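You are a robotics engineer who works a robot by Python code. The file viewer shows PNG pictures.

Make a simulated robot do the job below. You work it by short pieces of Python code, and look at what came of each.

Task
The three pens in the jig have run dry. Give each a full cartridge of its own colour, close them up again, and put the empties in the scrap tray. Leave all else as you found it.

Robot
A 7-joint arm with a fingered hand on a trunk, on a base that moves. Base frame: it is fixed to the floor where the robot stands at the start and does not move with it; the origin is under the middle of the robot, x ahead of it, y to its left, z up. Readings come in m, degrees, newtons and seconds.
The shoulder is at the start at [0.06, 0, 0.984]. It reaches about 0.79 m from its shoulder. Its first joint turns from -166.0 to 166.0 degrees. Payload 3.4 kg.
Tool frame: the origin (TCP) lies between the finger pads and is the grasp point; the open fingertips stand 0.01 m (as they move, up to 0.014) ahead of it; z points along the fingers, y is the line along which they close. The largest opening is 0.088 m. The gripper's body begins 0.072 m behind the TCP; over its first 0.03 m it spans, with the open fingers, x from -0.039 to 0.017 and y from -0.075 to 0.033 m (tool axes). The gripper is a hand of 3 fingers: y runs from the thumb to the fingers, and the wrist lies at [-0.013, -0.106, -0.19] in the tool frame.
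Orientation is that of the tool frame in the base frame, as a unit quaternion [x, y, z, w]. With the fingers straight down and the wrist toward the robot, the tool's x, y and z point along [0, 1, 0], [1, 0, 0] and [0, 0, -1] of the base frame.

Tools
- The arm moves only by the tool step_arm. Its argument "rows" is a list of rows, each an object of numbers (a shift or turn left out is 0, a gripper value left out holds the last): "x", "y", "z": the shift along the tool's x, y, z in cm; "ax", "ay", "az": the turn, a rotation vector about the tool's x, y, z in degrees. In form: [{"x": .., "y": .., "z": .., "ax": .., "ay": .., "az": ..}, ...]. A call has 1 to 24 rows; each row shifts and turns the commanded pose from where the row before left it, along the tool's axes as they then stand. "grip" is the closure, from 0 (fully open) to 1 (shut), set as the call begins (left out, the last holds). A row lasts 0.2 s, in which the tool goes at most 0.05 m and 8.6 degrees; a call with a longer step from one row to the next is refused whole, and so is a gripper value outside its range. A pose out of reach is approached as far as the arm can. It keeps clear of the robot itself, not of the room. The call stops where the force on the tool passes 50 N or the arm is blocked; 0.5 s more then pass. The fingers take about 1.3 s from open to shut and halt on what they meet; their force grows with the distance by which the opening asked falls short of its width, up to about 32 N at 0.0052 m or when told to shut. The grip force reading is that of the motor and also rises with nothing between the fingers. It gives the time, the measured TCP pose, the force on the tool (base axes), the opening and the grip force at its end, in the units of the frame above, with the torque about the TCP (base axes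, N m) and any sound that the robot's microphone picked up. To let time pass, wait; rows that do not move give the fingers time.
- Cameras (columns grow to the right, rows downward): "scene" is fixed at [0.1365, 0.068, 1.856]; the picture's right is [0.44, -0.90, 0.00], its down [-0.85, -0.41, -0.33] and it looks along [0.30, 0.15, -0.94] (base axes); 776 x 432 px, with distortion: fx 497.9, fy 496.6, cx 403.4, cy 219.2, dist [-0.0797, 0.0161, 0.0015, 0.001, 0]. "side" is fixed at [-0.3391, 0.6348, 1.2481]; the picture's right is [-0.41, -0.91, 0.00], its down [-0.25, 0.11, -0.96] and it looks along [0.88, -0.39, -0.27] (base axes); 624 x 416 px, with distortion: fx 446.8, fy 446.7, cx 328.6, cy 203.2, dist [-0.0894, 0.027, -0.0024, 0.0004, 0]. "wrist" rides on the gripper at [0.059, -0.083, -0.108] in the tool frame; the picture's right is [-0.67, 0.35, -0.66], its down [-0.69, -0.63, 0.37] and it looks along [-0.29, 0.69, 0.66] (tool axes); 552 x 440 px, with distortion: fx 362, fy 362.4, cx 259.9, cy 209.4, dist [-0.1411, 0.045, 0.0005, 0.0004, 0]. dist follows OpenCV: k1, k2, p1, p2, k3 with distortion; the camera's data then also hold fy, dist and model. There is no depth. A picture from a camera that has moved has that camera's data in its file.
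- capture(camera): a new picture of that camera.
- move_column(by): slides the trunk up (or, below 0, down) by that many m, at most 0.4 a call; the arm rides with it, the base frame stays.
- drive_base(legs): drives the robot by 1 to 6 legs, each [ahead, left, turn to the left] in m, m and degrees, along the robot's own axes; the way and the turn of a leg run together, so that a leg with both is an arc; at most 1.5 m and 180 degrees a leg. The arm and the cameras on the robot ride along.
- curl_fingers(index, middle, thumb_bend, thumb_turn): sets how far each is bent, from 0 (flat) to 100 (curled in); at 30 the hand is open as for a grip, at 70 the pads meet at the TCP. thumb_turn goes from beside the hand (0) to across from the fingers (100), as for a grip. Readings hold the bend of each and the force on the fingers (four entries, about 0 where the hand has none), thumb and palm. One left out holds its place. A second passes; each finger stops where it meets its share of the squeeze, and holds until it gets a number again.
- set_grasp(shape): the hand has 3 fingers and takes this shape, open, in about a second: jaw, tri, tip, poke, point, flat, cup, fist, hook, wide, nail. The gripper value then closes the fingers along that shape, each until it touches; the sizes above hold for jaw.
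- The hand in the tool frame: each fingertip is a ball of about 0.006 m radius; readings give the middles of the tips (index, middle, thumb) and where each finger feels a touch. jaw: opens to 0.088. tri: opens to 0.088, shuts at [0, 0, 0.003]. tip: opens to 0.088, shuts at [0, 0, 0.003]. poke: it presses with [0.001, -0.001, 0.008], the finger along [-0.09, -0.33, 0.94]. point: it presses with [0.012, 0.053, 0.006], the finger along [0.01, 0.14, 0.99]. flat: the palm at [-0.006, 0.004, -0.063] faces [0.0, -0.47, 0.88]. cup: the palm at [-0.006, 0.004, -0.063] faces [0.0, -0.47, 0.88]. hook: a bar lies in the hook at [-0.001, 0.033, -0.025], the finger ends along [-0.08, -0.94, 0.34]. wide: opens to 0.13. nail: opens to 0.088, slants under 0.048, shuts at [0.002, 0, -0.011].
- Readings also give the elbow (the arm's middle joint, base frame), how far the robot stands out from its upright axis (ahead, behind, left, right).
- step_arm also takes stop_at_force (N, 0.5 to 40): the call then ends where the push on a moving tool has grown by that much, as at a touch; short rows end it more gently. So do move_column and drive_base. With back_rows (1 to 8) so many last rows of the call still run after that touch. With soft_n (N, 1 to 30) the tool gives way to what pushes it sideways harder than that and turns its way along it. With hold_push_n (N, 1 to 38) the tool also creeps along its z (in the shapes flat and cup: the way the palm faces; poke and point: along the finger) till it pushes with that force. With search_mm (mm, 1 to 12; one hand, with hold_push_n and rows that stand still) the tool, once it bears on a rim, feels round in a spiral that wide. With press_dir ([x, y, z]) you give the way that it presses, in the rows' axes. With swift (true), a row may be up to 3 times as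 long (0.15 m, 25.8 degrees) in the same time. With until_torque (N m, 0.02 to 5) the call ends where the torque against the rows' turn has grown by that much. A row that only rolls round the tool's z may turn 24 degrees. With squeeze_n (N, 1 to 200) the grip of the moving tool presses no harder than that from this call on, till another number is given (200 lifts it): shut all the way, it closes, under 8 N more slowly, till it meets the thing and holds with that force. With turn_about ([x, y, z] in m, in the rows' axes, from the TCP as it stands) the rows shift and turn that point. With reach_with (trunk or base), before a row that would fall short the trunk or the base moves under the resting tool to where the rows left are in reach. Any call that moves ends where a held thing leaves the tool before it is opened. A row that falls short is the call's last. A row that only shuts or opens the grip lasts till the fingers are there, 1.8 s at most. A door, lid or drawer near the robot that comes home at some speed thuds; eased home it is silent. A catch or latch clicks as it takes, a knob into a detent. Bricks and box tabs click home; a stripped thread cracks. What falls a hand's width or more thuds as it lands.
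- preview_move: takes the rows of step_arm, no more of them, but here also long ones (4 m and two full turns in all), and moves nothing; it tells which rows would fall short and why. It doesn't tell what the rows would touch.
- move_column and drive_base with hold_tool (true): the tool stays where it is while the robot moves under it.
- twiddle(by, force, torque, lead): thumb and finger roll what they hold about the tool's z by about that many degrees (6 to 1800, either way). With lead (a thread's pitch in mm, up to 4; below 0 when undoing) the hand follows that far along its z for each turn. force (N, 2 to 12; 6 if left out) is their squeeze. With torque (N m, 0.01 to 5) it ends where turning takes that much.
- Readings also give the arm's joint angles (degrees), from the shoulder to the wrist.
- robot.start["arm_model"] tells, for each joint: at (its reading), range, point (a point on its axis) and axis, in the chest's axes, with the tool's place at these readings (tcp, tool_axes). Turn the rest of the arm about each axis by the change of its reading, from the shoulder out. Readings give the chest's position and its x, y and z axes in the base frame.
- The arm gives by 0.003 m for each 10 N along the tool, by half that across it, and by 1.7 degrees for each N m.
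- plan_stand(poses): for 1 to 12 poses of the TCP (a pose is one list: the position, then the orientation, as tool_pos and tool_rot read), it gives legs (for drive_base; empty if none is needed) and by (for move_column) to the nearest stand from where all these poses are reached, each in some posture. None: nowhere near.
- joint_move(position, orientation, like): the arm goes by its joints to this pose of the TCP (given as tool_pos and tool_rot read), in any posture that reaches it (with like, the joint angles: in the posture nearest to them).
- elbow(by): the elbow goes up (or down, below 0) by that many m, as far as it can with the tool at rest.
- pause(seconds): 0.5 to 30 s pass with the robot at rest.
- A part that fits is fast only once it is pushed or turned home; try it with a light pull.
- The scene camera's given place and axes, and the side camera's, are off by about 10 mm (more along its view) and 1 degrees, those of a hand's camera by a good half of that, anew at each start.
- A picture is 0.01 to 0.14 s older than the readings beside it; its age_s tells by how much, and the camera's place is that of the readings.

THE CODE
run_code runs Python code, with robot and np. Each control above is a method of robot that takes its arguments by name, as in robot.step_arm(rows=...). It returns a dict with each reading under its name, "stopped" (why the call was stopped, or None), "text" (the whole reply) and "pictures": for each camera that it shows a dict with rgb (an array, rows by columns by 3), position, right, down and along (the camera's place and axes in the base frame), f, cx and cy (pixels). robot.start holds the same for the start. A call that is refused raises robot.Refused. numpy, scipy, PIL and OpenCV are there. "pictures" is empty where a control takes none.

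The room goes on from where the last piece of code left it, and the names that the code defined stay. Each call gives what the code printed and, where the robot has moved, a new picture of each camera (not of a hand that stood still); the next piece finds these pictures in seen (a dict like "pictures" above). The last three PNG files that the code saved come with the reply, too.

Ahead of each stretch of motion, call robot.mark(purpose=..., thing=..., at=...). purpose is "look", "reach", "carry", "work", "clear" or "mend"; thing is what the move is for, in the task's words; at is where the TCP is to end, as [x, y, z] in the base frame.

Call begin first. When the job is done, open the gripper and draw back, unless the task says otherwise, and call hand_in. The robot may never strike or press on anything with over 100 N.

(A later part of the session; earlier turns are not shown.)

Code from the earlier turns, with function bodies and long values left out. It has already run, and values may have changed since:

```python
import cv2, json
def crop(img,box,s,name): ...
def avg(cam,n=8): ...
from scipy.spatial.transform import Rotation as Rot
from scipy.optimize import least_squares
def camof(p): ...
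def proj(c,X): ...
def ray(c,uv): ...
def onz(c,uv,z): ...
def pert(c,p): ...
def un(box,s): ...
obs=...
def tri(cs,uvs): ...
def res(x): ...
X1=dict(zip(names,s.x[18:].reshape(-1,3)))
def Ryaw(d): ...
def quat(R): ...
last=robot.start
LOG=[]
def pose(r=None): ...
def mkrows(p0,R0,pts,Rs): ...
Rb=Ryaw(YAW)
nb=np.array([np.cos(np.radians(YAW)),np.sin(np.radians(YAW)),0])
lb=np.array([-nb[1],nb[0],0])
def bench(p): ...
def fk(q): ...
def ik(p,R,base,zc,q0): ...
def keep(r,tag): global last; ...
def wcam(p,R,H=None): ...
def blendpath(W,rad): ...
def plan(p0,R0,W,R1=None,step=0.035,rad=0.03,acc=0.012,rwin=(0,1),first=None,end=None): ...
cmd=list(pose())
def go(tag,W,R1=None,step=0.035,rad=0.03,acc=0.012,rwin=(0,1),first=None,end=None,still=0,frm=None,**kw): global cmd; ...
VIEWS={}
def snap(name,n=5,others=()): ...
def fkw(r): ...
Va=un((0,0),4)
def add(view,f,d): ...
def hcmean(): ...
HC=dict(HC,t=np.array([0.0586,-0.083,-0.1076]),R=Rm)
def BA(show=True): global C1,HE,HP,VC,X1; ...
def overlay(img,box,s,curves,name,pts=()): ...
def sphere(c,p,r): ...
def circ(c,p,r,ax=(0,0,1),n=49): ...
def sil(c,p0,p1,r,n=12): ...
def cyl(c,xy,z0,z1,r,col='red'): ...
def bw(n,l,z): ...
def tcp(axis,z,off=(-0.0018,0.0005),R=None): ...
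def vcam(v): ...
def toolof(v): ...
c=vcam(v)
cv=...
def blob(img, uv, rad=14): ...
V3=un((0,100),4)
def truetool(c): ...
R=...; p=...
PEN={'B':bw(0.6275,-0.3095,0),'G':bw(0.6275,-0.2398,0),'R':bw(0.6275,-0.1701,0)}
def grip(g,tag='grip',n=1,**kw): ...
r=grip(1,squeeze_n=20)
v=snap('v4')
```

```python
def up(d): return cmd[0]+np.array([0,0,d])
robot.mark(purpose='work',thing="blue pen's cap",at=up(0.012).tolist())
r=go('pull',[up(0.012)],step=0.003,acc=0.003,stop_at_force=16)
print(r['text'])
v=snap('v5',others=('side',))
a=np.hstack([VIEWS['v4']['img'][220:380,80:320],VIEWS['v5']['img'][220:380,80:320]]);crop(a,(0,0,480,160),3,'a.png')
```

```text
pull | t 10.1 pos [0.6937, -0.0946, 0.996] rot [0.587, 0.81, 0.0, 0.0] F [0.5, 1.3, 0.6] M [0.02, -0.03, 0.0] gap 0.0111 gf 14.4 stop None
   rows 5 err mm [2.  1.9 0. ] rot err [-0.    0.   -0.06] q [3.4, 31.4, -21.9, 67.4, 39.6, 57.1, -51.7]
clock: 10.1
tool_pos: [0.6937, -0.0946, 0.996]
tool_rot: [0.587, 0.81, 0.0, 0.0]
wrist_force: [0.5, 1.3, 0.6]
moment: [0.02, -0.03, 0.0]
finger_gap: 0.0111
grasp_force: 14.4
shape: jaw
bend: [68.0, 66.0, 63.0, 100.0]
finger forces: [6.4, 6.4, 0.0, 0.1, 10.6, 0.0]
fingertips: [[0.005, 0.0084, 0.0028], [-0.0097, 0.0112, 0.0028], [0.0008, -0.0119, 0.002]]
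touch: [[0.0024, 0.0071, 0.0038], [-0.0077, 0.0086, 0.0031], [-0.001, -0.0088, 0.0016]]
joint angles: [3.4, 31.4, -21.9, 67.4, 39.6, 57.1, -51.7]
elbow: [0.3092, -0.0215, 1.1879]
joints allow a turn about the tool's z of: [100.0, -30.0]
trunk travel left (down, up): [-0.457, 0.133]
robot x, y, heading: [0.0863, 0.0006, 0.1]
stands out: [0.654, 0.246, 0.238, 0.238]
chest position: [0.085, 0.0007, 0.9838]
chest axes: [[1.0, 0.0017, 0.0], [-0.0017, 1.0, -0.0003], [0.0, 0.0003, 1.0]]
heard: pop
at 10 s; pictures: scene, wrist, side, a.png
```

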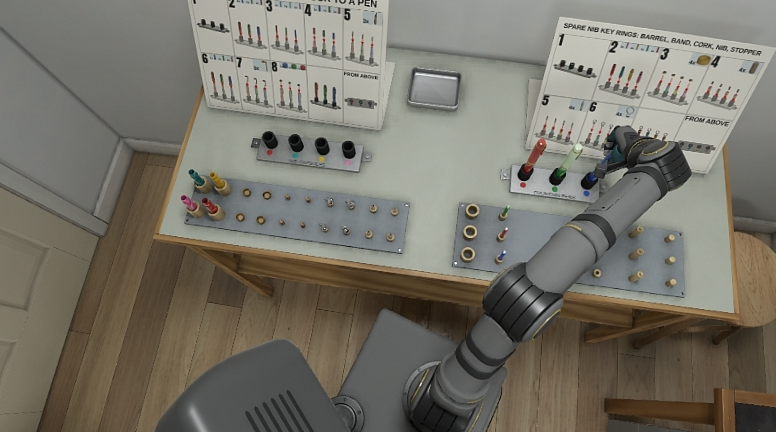

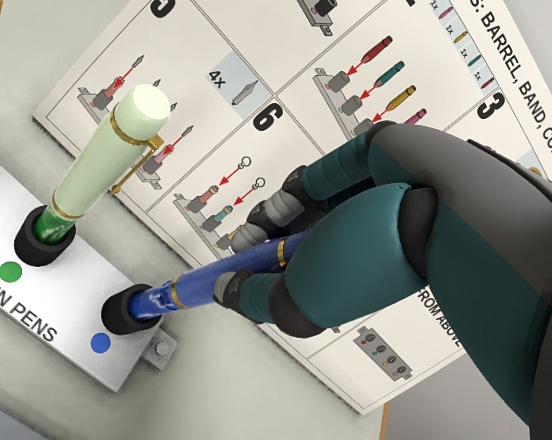

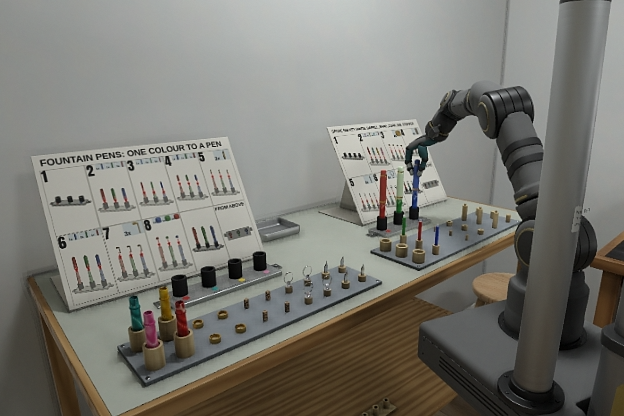

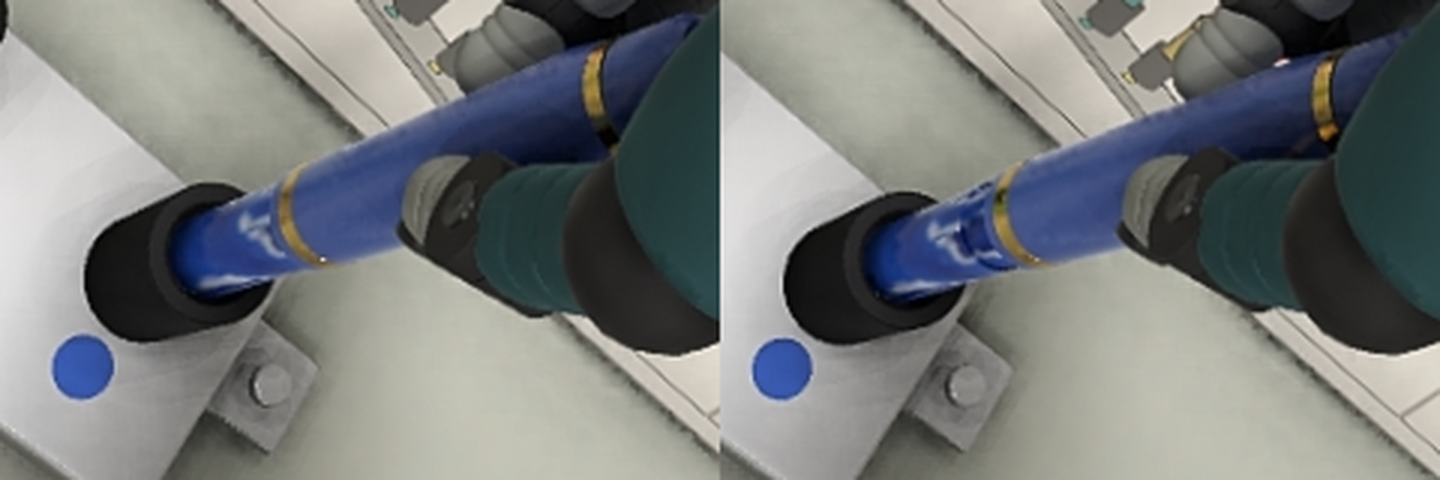

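```python
from scipy.ndimage import map_coordinates, gaussian_filter
def toolcyl(H,o,ax,s0,s1,r,col='red'):
    o=np.array(o,float);ax=np.array(ax,float);ax=ax/np.linalg.norm(ax);p0=o+ax*s0;p1=o+ax*s1
    return [(circ(H,p0,r,ax),col),(circ(H,p1,r,ax),col)]+[(s,col) for s in sil(H,p0,p1,r)]
for k,nm in(('v4','a.png'),('v5','b.png')):
    cv=toolcyl(HE,[-0.0018,0.0005,0],[0,0,1],-0.022,0.053,0.0085)+[(sphere(HE,t,0.006),'cyan') for t in VIEWS[k]['r']['fingertips']]
    overlay(VIEWS[k]['img'],(120,200,330,340),7,cv,nm)
crop(VIEWS['v5']['side'],(370,135,450,230),10,'c.png')
```

```text
at 10 s; pictures: a.png, b.png, c.png
```

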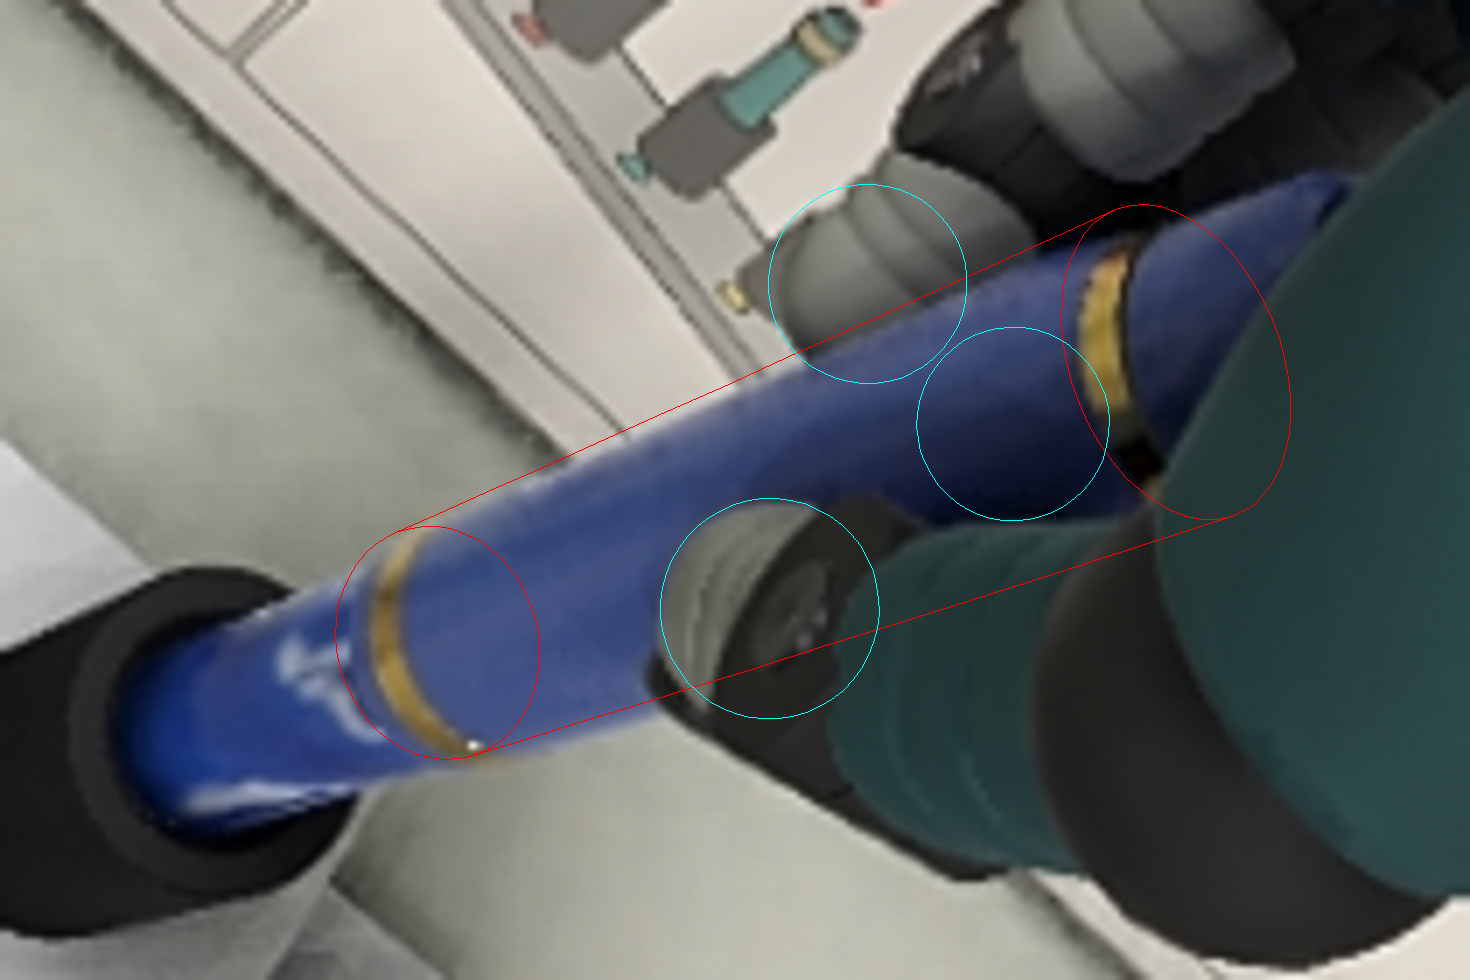

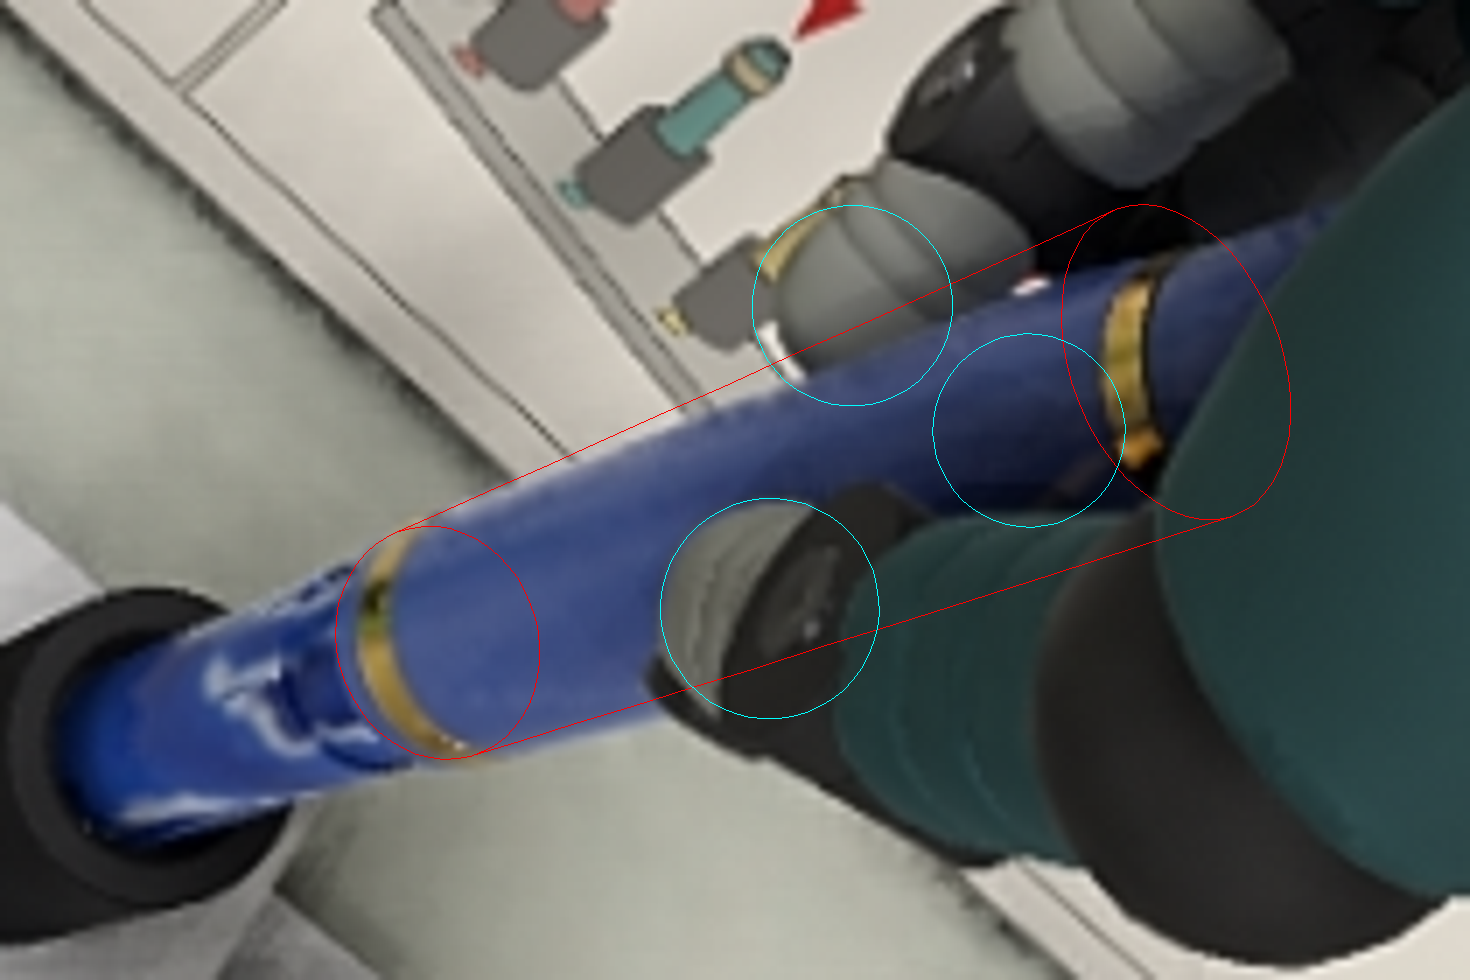

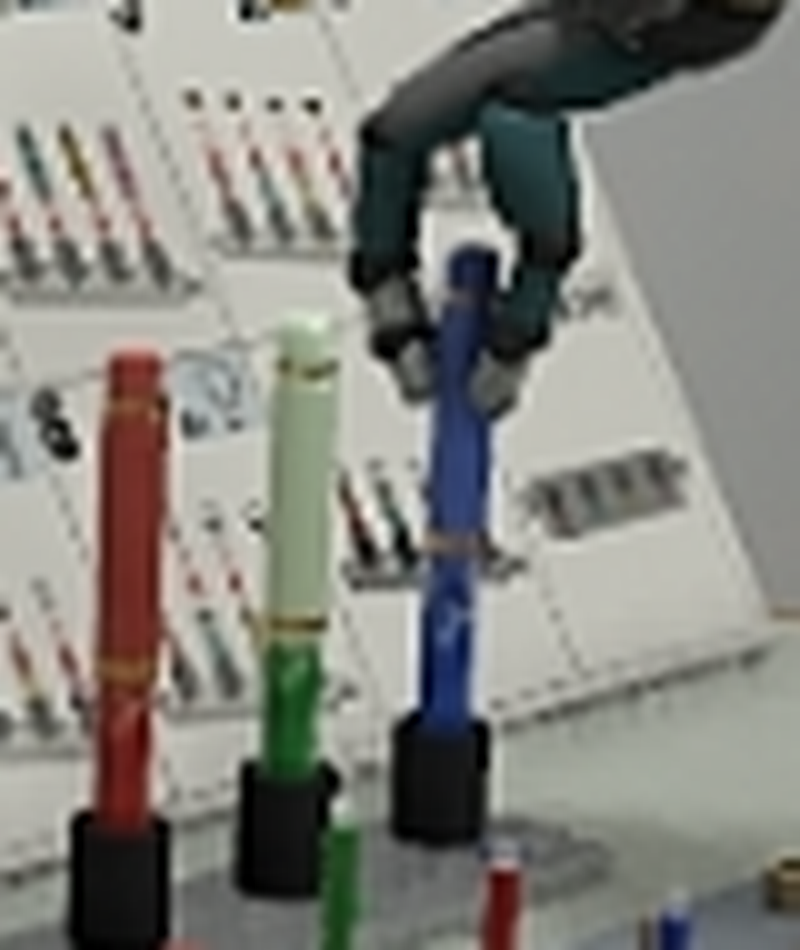

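```python
def keep(r,tag):
    global last
    last=r
    LOG.append((tag,r))
    ex=[l for l in r['text'].split('\n') if l.startswith(('heard','mean force')) or ':' not in l]
    print(tag,'| t',r['clock'],'pos',r['tool_pos'],'F',r['wrist_force'],'M',r['moment'],'gap',r['finger_gap'],'gf',r['grasp_force'],'stop',r['stopped'],ex)
    return r
robot.mark(purpose='carry',thing="blue pen's cap",at=tcp(X1['peg1'],0.912).tolist())
r=go('lift',[up(0.076)],step=0.015,acc=0.005)
print(r['fingertips'],r['finger forces'],r['touch'])
v=snap('v6',others=('side',))
cv=toolcyl(HE,[-0.0018,0.0005,0],[0,0,1],-0.022,0.053,0.0085)+[(sphere(HE,t,0.006),'cyan') for t in r['fingertips']]
overlay(v['img'],(70,200,330,390),6,cv,'a.png')
crop(v['side'],(370,115,450,230),10,'c.png')
```

```text
lift | t 12.0 pos [0.6918, -0.0962, 1.0723] F [0.0, 0.3, 0.2] M [-0.04, 0.0, 0.01] gap 0.0111 gf 13.8 stop None []
   rows 8 err mm [0.1 0.3 0.3] rot err [-0.    0.   -0.06] q [5.9, 34.1, -22.7, 49.0, 37.3, 71.0, -43.3]
[[0.005, 0.0084, 0.0028], [-0.0085, 0.0108, 0.0034], [0.0008, -0.0119, 0.002]] [6.2, 6.5, 0.1, 0.1, 10.7, 0.0] [[0.0032, 0.0061, 0.003], [-0.0064, 0.0081, 0.0025], [-0.0011, -0.009, 0.0021]]
at 12 s; pictures: scene, wrist, side, a.png, c.png
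```

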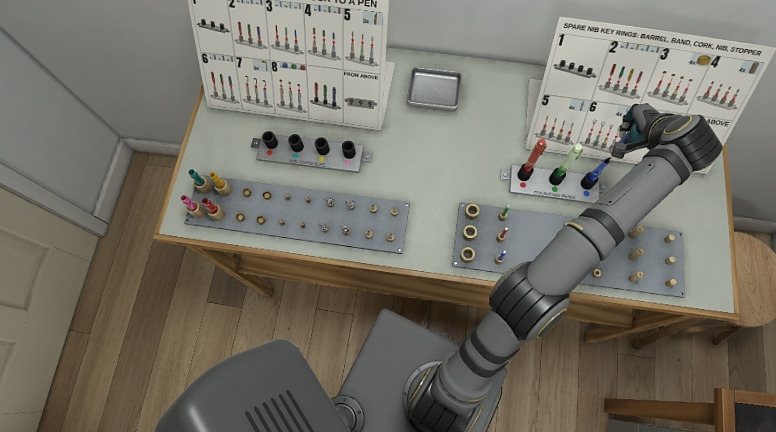

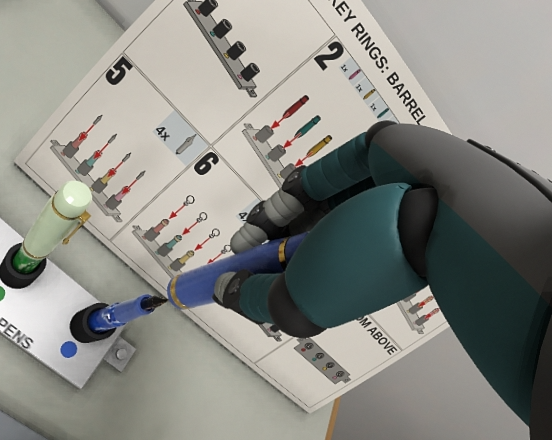

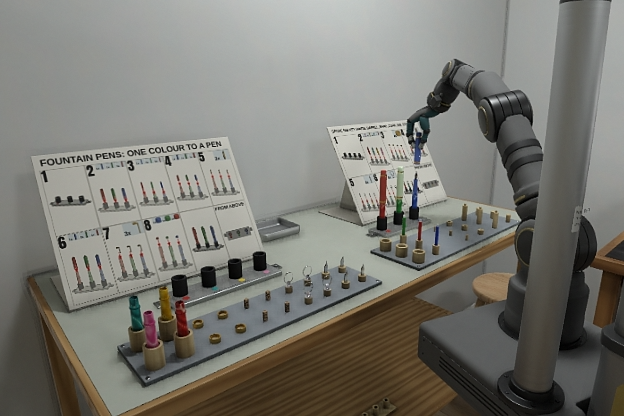

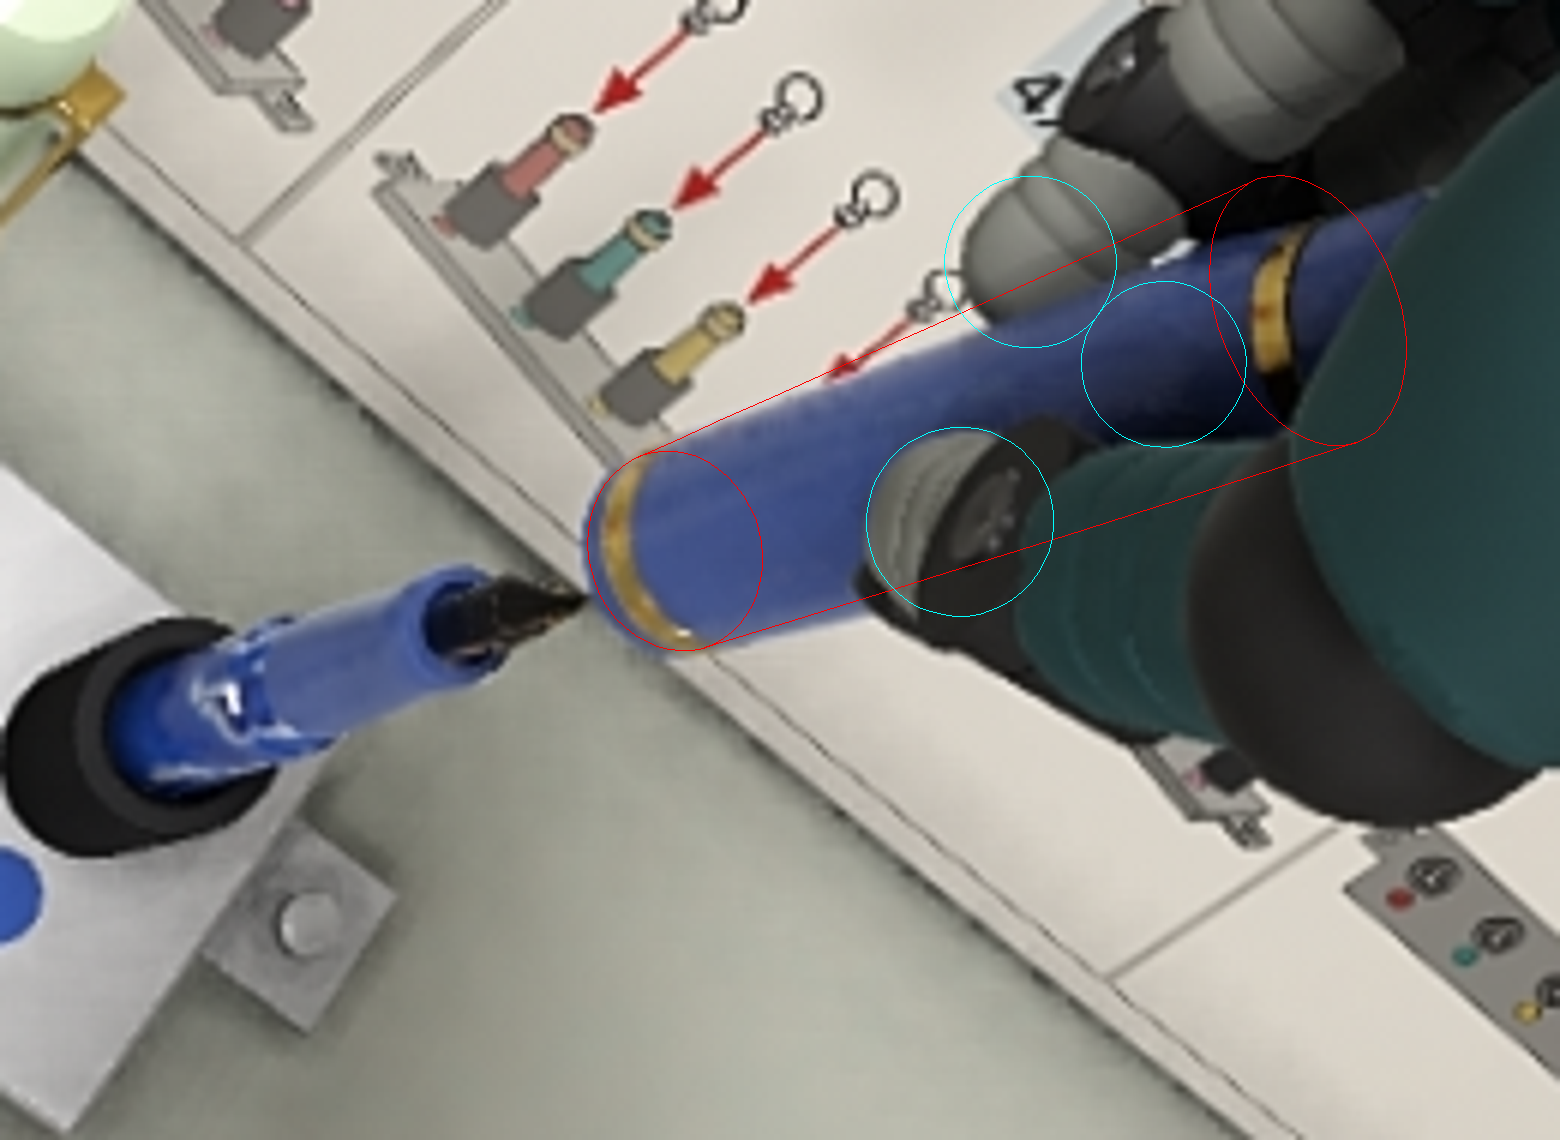

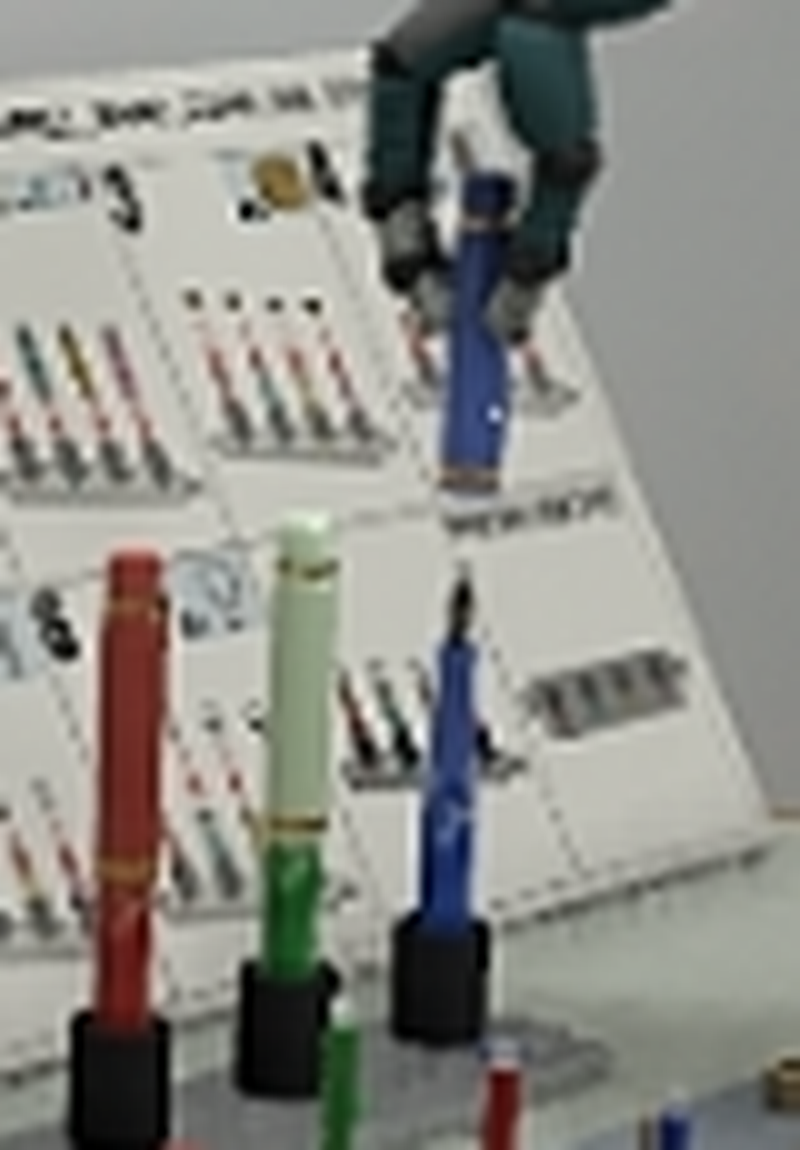

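```python
def edges(img,uv,nrm,w=2.0,sig=None):
    im=img.astype(float);t=np.arange(-w-0.75,w+0.76,0.125);tan=np.c_[-nrm[:,1],nrm[:,0]]
    prof=0
    for k in(-0.7,0,0.7):
        Q=uv[:,None,:]+t[None,:,None]*nrm[:,None,:]+k*tan[:,None,:]
        prof=prof+np.stack([map_coordinates(im[...,ch],[Q[...,1],Q[...,0]],order=1,mode='nearest') for ch in range(3)],-1)/3
    g=np.linalg.norm(prof[:,12:]-prof[:,:-12],axis=2)/1.5;tt=t[6:-6]
    gw=g*np.exp(-0.5*(tt/(sig or w*1.2))**2)
    i=gw.argmax(1);off=np.zeros(len(uv))
    for j in range(len(uv)):
        m=np.abs(tt-tt[i[j]])<=0.75;ww=np.clip(g[j,m]-0.6*g[j,m].max(),0,None)+1e-9;off[j]=(ww*tt[m]).sum()/ww.sum()
    ok=(uv[:,0]>2)&(uv[:,1]>2)&(uv[:,0]<img.shape[1]-3)&(uv[:,1]<img.shape[0]-3)
    return off,g[np.arange(len(uv)),i]*ok
def frame(c,o,ax):
    ax=np.array(ax,float);ax=ax/np.linalg.norm(ax);d=c['t']-o;d=d-ax*(d@ax);L=np.linalg.norm(d);d=d/L;return ax,d,np.cross(ax,d),L
def arc3(c,o,ax,s,r,a0,a1,n=14):
    o=np.array(o,float);ax,d,e,L=frame(c,o,ax);a=np.radians(np.linspace(a0,a1,n))
    return o+ax*s+r*(np.outer(np.cos(a),d)+np.outer(np.sin(a),e))
def sil3(c,o,ax,ss,rr,sg):
    o=np.array(o,float);ax,d,e,L=frame(c,o,ax);ss=np.array(ss);rr=np.array(rr)*np.ones(len(ss))
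    return o+np.outer(ss,ax)+rr[:,None]*(np.outer(rr/L,d)+sg*np.outer(np.sqrt(1-(rr/L)**2),e))
def efit(img,c,fn,x0,sd,ws=(3,2,1.5,1.2),gmin=6,extra=None,mask=None,sig=0.35,draw=None,box=None,s=7,more=()):
    x0=np.array(x0,float);x=x0.copy();sd=np.array(sd,float)
    for w in ws:
        cs=[proj(c,q) for q in fn(x)];uv=np.vstack(cs);T=np.vstack([np.gradient(q,axis=0) for q in cs]);T/=np.linalg.norm(T,axis=1,keepdims=True);N=np.c_[T[:,1],-T[:,0]]
        off,g=edges(img,uv,N,w);ok=g>gmin
        if mask is not None: ok&=~mask(uv)
        E=uv+N*off[:,None]
        def f(z):
            y=x0+z*sd;r=((proj(c,np.vstack(fn(y)))-E)*N).sum(1)[ok]/sig
            r=np.sign(r)*np.sqrt(2*np.log1p(r*r/2))
            return np.r_[r,z,extra(y) if extra else []]
        sol=least_squares(f,(x-x0)/sd);x=x0+sol.x*sd
    e=((proj(c,np.vstack(fn(x)))-E)*N).sum(1)[ok]
    err=np.sqrt(np.diag(np.linalg.inv(sol.jac.T@sol.jac)))*sd
    if draw:
        if box is None:
            lo=uv.min(0)-14;hi=uv.max(0)+14;box=(int(lo[0]),int(lo[1]),int(hi[0]),int(hi[1]));s=int(max(3,min(12,1100/max(box[2]-box[0],box[3]-box[1]))))
        overlay(img,box,s,[(proj(c,q),'red') for q in fn(x)]+list(more),draw,[(p_,'lime') for p_ in E[ok]])
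    return x,err,(int(ok.sum()),len(ok),round(float(np.median(np.abs(e))),2))
ZU=np.array([0,0,1.])
# cap shape, from the blue cap on its pen in v3
c=VC['v3'];o=PEN['B']
zs=np.array([0.930,0.945,0.965,0.985,1.004])
def fn(x):
    o=PEN['B']+[x[0],x[1],0];zz=np.linspace(0.936,1.002,22);rr=np.interp(zz,zs,x[2:7])
    return [sil3(c,o,ZU,zz,rr,1),sil3(c,o,ZU,zz[:12],rr[:12],-1),sil3(c,o,ZU,zz[13:],rr[13:],-1),
            arc3(c,o,ZU,x[7],x[2]+0.0001,-70,70),arc3(c,o,ZU,x[8],x[2]+0.0001,-70,70),arc3(c,o,ZU,x[9],x[6],-70,70),arc3(c,o,ZU,x[10],x[6],-70,70)]
x,err,q=efit(VIEWS['v3']['img'],c,fn,[0,0,.0085,.0088,.0088,.0085,.008,0.9325,0.9362,1.0055,1.0078],[1e-4,1e-4]+[.0005]*5+[.002]*4,ws=(1.5,1.2,1),draw='a.png')
print(x*1000,err*1000,q)
```

```text
[   0.0115    0.0383    8.1252    8.4285    8.3006    8.9326    8.4173  931.368   934.3517 1007.1664 1009.6001] [0.0959 0.0333 0.1302 0.0803 0.0727 0.0681 0.0888 0.4552 0.3958 0.1996 0.1985] (99, 99, 0.16)
at 12 s; pictures: a.png
```

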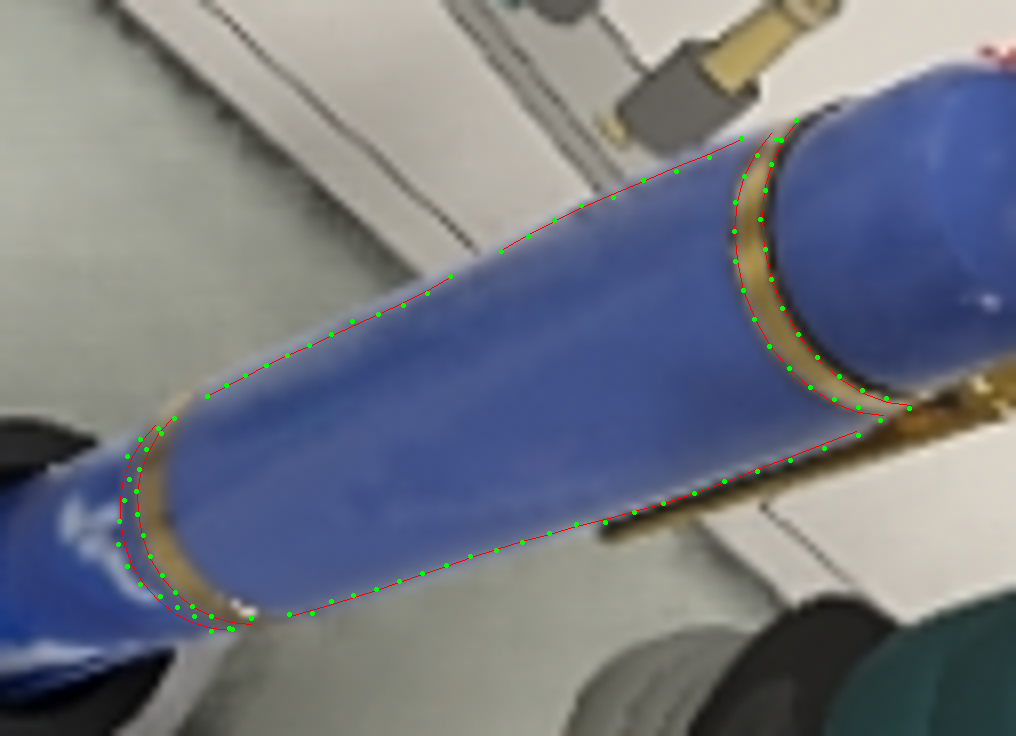

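```python
ZJ=0.8611
DOT={k:PEN[k]-nb*0.0228 for k in 'RGB'}
def jigfn(c,keys='RGB',rd=0.0067,rc=0.0137,zc=0.8955):
    def fn(x):
        out=[]
        for k in keys:
            o=DOT[k]+x[:3];out.append(arc3(c,o,ZU,ZJ,rd+x[3],0,345,24))
            o=PEN[k]+x[:3];out.append(arc3(c,o,ZU,ZJ,rc+x[4],-75,75,14))
            for sg in(1,-1): out.append(sil3(c,o,ZU,np.linspace(ZJ+.003,zc-.003,5),rc+x[4],sg))
        return out
    return fn
for k in('v2','v3','v4','v5','v6'):
    v=VIEWS[k];c=vcam(v)
    x,err,q=efit(v['img'],c,jigfn(c,'RGB' if k=='v2' else 'GB'),np.zeros(5),[.001,.001,.0006,.001,.001],draw='a.png' if k=='v4' else None)
    c2=dict(c,t=c['t']-x[:3]);VC.setdefault(k,c2);v['true']=c2
    print(k,(x*1000).round(2),q,'true-cmd',((truetool(c2)[0]-v['cmd'][0])*1000).round(2),'read-cmd',((np.array(v['r']['tool_pos'])-v['cmd'][0])*1000).round(1))
```

```text
v2 [ 0.33 -0.36 -0.15 -0.24  0.06] (144, 144, 0.06) true-cmd [-0.2  -2.84  0.02] read-cmd [ 1.7 -2.   0. ]
v3 [ 0.    0.29 -0.35 -0.32  0.1 ] (84, 96, 0.07) true-cmd [-0.69 -3.65 -0.34] read-cmd [ 0.7 -1.1 -0.1]
v4 [ 1.1   0.66  0.24 -0.27  0.11] (93, 96, 0.08) true-cmd [-0.5   0.64  0.91] read-cmd [-0.   2.  -1.5]
v5 [ 1.17  1.08 -0.3  -0.3   0.11] (89, 96, 0.06) true-cmd [-0.47  0.4   0.12] read-cmd [2.  1.9 0. ]
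v6 [ 0.68  0.92 -0.36 -0.34  0.09] (71, 96, 0.06) true-cmd [-0.87 -0.4   0.08] read-cmd [0.1 0.3 0.3]
at 12 s; pictures: a.png
```

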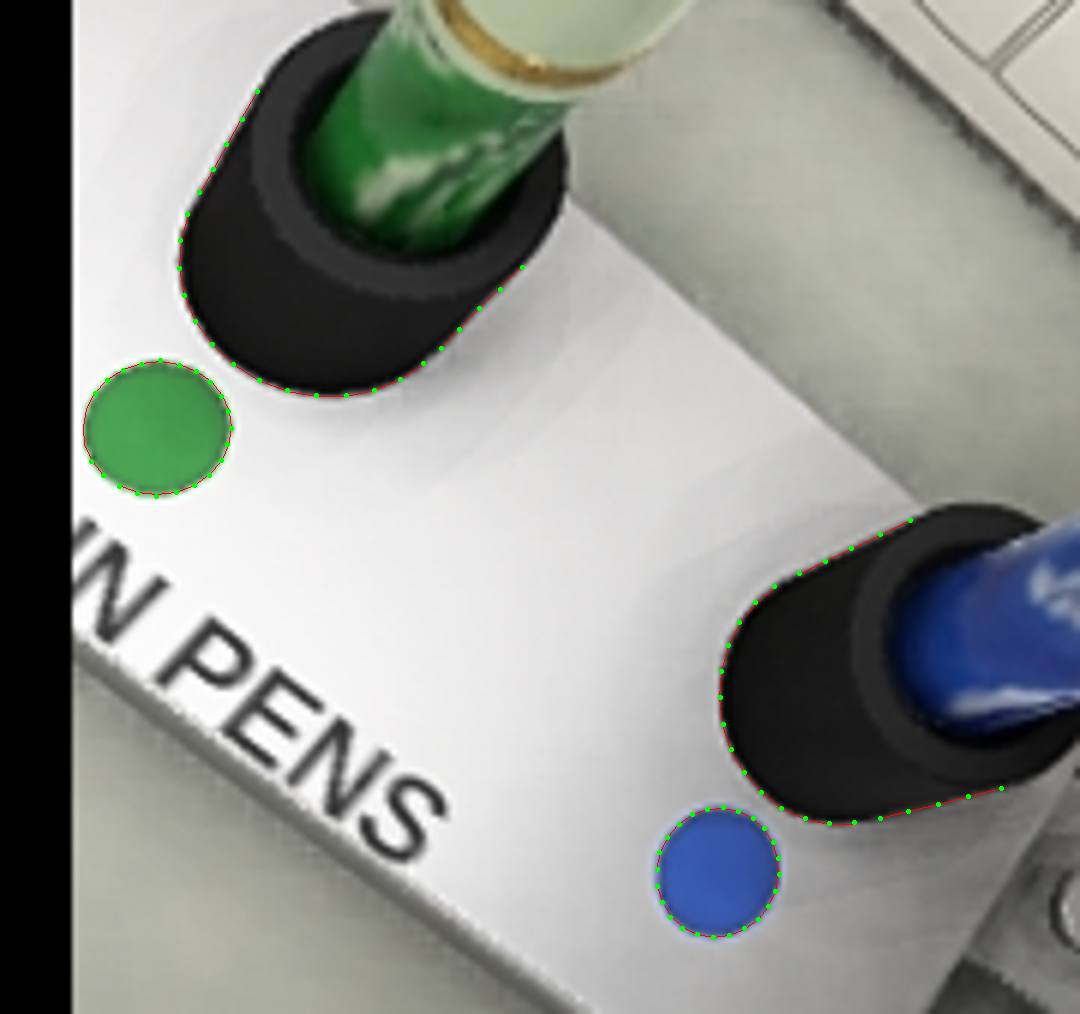

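```python
zs=np.array([0.934,0.950,0.970,0.990,1.005])
def capcurves(c,o,ax,m,held=False):
    # m: rb, zb0, zb1, ru, zu0, zu1, r profile(5); heights are those on the pen
    zz=np.linspace(0.940,1.002,24);rr=np.interp(zz,zs,m[6:11])
    if held:
        return [arc3(c,o,ax,m[1],m[0],-72,72,18),arc3(c,o,ax,m[2],m[0],-72,72,18),arc3(c,o,ax,m[4],m[3],-65,10,10),arc3(c,o,ax,m[5],m[3],-65,10,10),
                sil3(c,o,ax,zz[:16],rr[:16],-1),sil3(c,o,ax,zz[:9],rr[:9],1)]
    return [arc3(c,o,ax,m[1],m[0],-72,72,18),arc3(c,o,ax,m[2],m[0],-72,72,18),arc3(c,o,ax,m[4],m[3],-70,50),arc3(c,o,ax,m[5],m[3],-70,50),sil3(c,o,ax,zz,rr,-1),sil3(c,o,ax,zz[:12],rr[:12],1)]
m0=np.array([.0088,.9335,.9375,.0083,1.0072,1.0095,.0088,.009,.009,.0088,.0084])
for k,pn,nm in(('v3','B','a.png'),('v4','G','b.png'),('v5','G',None),('v3','G',None),('v2','B',None),('v2','G',None)):
    c=VIEWS[k]['true']
    x,err,q=efit(VIEWS[k]['img'],c,lambda x:capcurves(c,PEN[pn]+[x[11],x[12],0],ZU,x),np.r_[m0,0,0],[.0004,.001,.001,.0004,.001,.001]+[.0004]*5+[2e-4]*2,ws=(1.2,1,1),draw=nm)
    print(k,pn,(x*1000).round(2),q)
```

```text
v3 B [   8.4   932.39  935.31    8.38 1007.52 1009.99    8.45    8.37    8.43    8.78    8.43   -0.22   -0.13] (100, 100, 0.12)
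v4 G [   8.77  932.79  935.6     8.13 1006.7  1009.85    8.64    9.26    8.45    8.89    8.96   -0.02   -0.25] (100, 100, 0.2)
v5 G [   8.73  932.88  935.72    8.04 1006.6  1009.9     8.8     8.31    8.97    8.73    8.46   -0.15   -0.09] (100, 100, 0.21)
v3 G [   8.75  932.82  935.76    7.79 1006.28 1009.72    8.88    8.03    9.12    8.52    8.54   -0.05   -0.2 ] (100, 100, 0.19)
v2 B [   9.2   933.85  936.28    8.4  1007.07 1009.66    8.63    8.71    8.88    8.64    8.12   -0.02   -0.05] (100, 100, 0.16)
v2 G [   8.69  933.05  936.03    8.21 1007.06 1010.07    9.11    8.44    8.93    9.48    8.95   -0.03   -0.07] (100, 100, 0.13)
at 12 s; pictures: a.png, b.png
```

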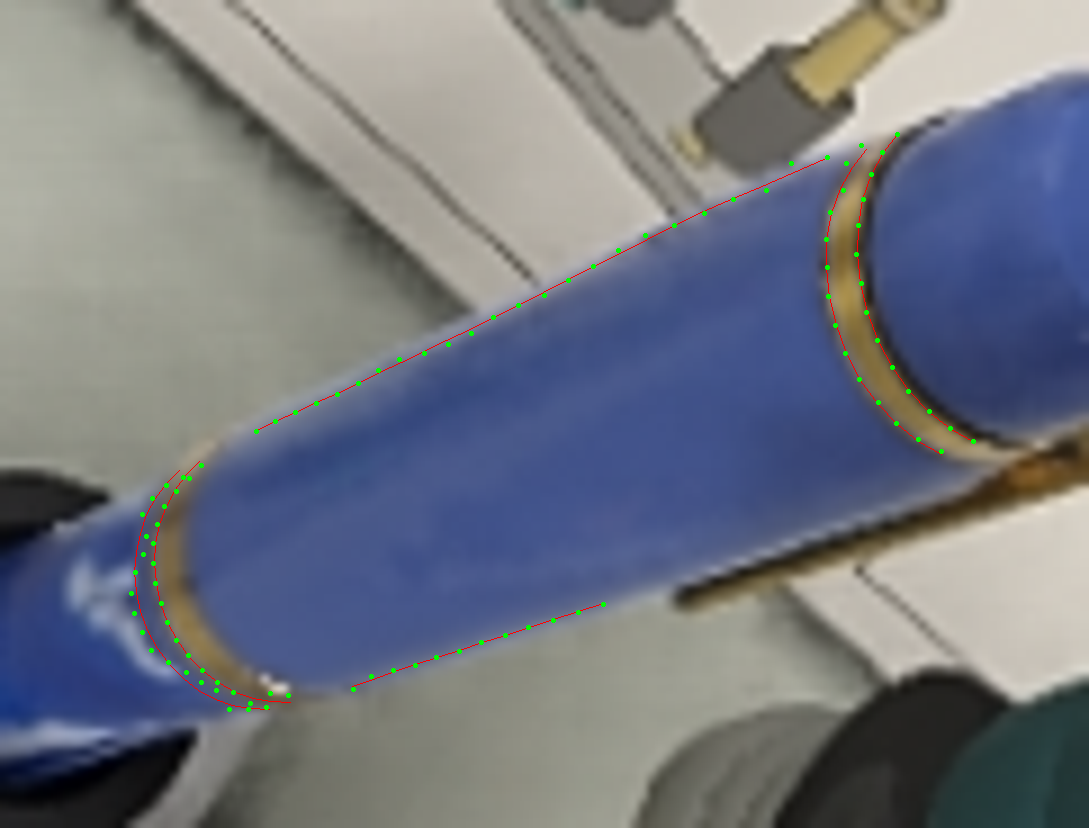

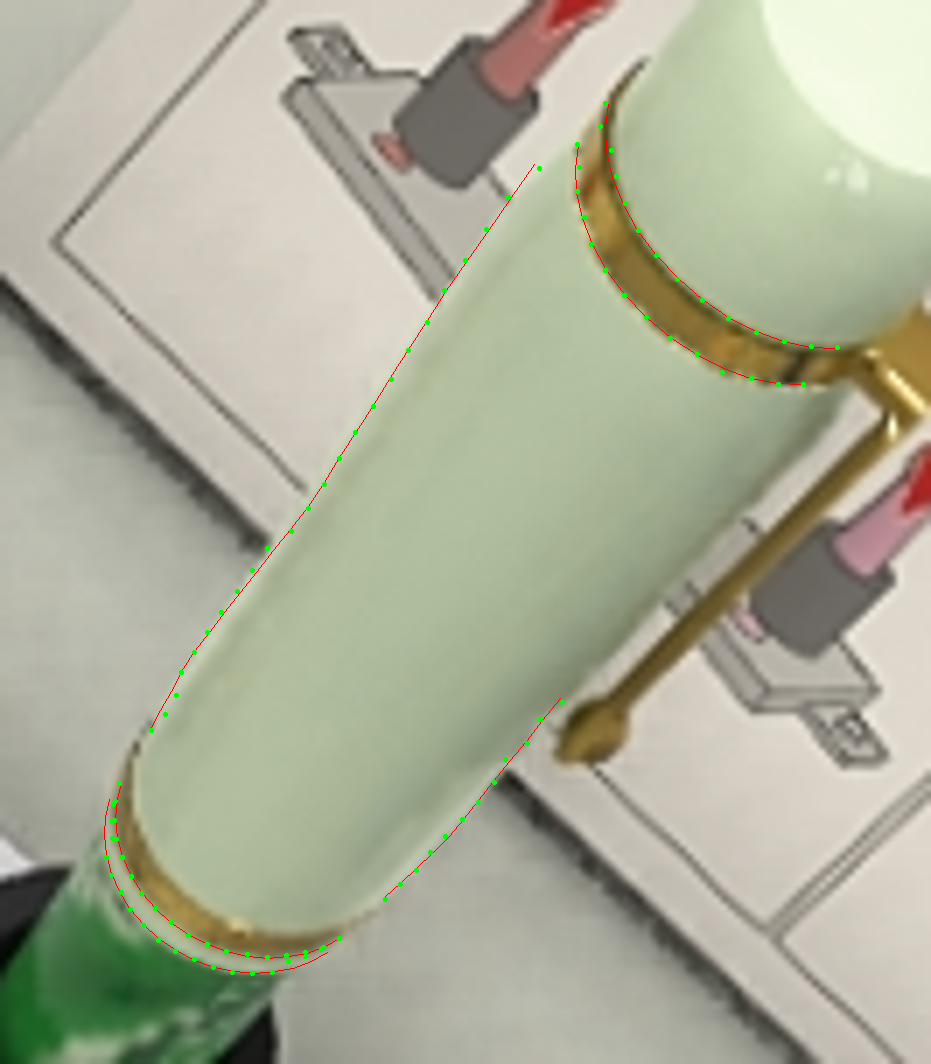

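```python
ZM=0.9328
def heldcap(H,x):
    # x: mouth xyz (tool), slopes of the axis (up = -z), radius bias, band top
    o=x[:3];ax=np.array([x[3],x[4],-1.])
    zz=np.linspace(0.010,0.068,24);rr=np.interp(zz,[0,0.02,0.04,0.06,0.073],[.0088,.0089,.0089,.0086,.0082])+x[5]
    return [arc3(H,o,ax,0,.00875,-75,75,18),arc3(H,o,ax,0.0029,.0088,-72,72,18),arc3(H,o,ax,x[6],.0088,-72,72,18),
            arc3(H,o,ax,1.0067-ZM,.0081,-5,65,10),arc3(H,o,ax,1.0099-ZM,.0081,-5,65,10),
            sil3(H,o,ax,zz[:13],rr[:13],1),sil3(H,o,ax,zz[:7],rr[:7],-1)]
def fitcap(img,x0,gxy=(-0.003,0,0.001,0.0006),sz=0.001,draw=None,ws=(2,1.5,1.2,1)):
    def extra(x):
        s=x[2]-0.003;return [(x[0]+x[3]*s-gxy[0])/gxy[2],(x[1]+x[4]*s-gxy[1])/gxy[3]]
    x,err,q=efit(img,HE,lambda x:heldcap(HE,x),x0,[.003,.003,sz,.06,.06,.0003,.0004],ws=ws,extra=extra,draw=draw)
    s=x[2]-0.003
    print('mouth',(x[:3]*1000).round(2),'+-',(err[:3]*1000).round(2),'tilt deg',np.degrees(x[3:5]).round(2),'at grip',((x[:2]+x[3:5]*s)*1000).round(2),(x[5:]*1000).round(2),q)
    return x
p,R=truetool(VIEWS['v4']['true']);print('pen axis in tool v4',R.T@(PEN['B']+[0,0,ZM]-p)*1000)
x4=fitcap(VIEWS['v4']['img'],[-0.0025,0.0005,0.052,0,0,0,0.0067],draw='a.png')
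x6=fitcap(VIEWS['v6']['img'],[-0.0015,0.0,0.0525,-0.04,0,0,0.0067],draw='b.png')
```

```text
pen axis in tool v4 [-2.5593  0.6838 52.1105]
mouth [-2.83  0.66 52.22] +- [0.18 0.27 0.59] tilt deg [-0.19 -0.3 ] at grip [-2.99  0.4 ] [-0.35  7.07] (82, 94, 0.2)
mouth [-1.4  -0.1  52.45] +- [0.17 0.26 0.58] tilt deg [-2.96 -0.02] at grip [-3.95 -0.12] [-0.15  7.25] (78, 94, 0.1)
at 12 s; pictures: a.png, b.png
```

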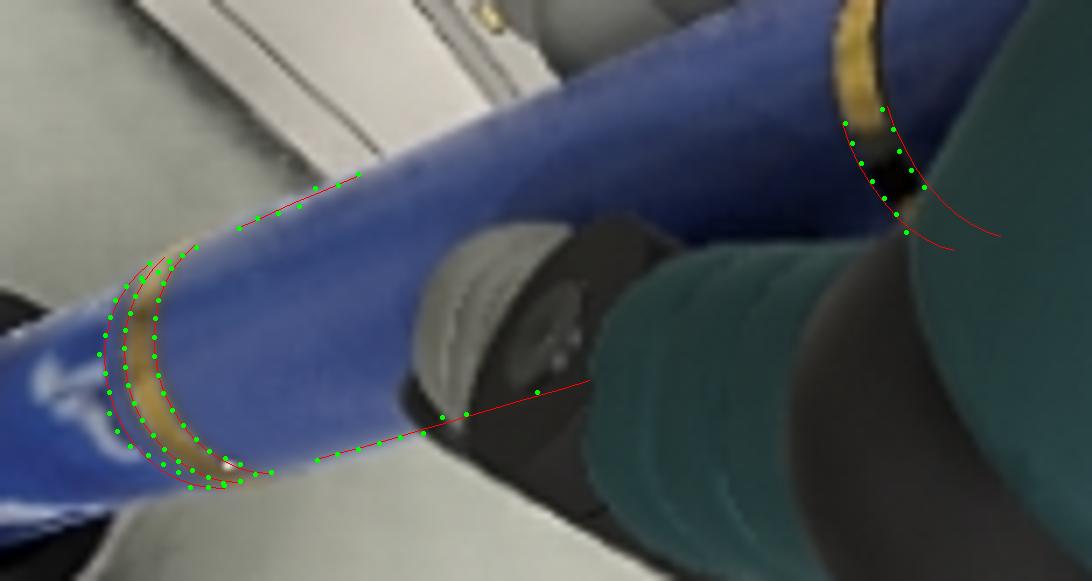

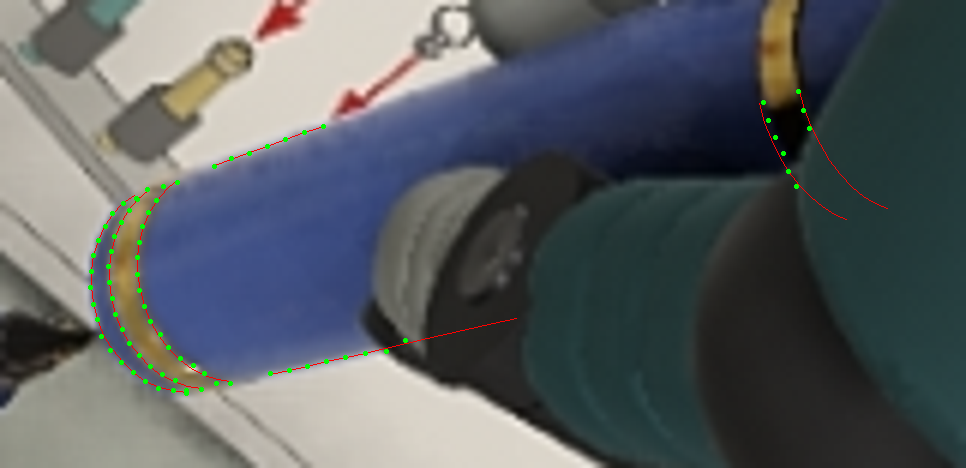

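```python
def heldcap(H,x):
    o=x[:3];ax=np.array([x[3],x[4],-1.])
    zz=np.linspace(0.010,0.068,24);rr=np.interp(zz,[0,0.02,0.04,0.06,0.073],[.0088,.0089,.0089,.0086,.0082])+x[5]
    return [arc3(H,o,ax,0,.00875,-75,75,18),arc3(H,o,ax,0.0029,.0088,-72,72,18),arc3(H,o,ax,x[6],.0088,-72,72,18),
            arc3(H,o,ax,1.0067-ZM,.0081,-65,0,10),arc3(H,o,ax,1.0099-ZM,.0081,-65,0,10),
            sil3(H,o,ax,zz[:14],rr[:14],-1),sil3(H,o,ax,zz[:6],rr[:6],1)]
x4=fitcap(VIEWS['v4']['img'],x4,draw='a.png')
x6=fitcap(VIEWS['v6']['img'],x6,draw='b.png')
c=VIEWS['v6']['true'];cv=[]
for z,r_,col in((0.9328,.0078,'red'),(0.942,.0068,'yellow'),(0.976,.006,'cyan'),(1.0,.0005,'lime')): cv.append((circ(c,PEN['B']+[0,0,z],r_),col))
overlay(VIEWS['v6']['img'],(65,280,180,350),12,cv,'c.png')
```

```text
mouth [-2.79  0.69 52.24] +- [0.18 0.26 0.58] tilt deg [-0.33 -0.43] at grip [-3.07  0.32] [-0.24  7.12] (94, 94, 0.18)
mouth [-1.31 -0.17 52.32] +- [0.17 0.25 0.57] tilt deg [-3.2   0.16] at grip [-4.07 -0.03] [-0.11  7.27] (94, 94, 0.12)
at 12 s; pictures: a.png, b.png, c.png
```

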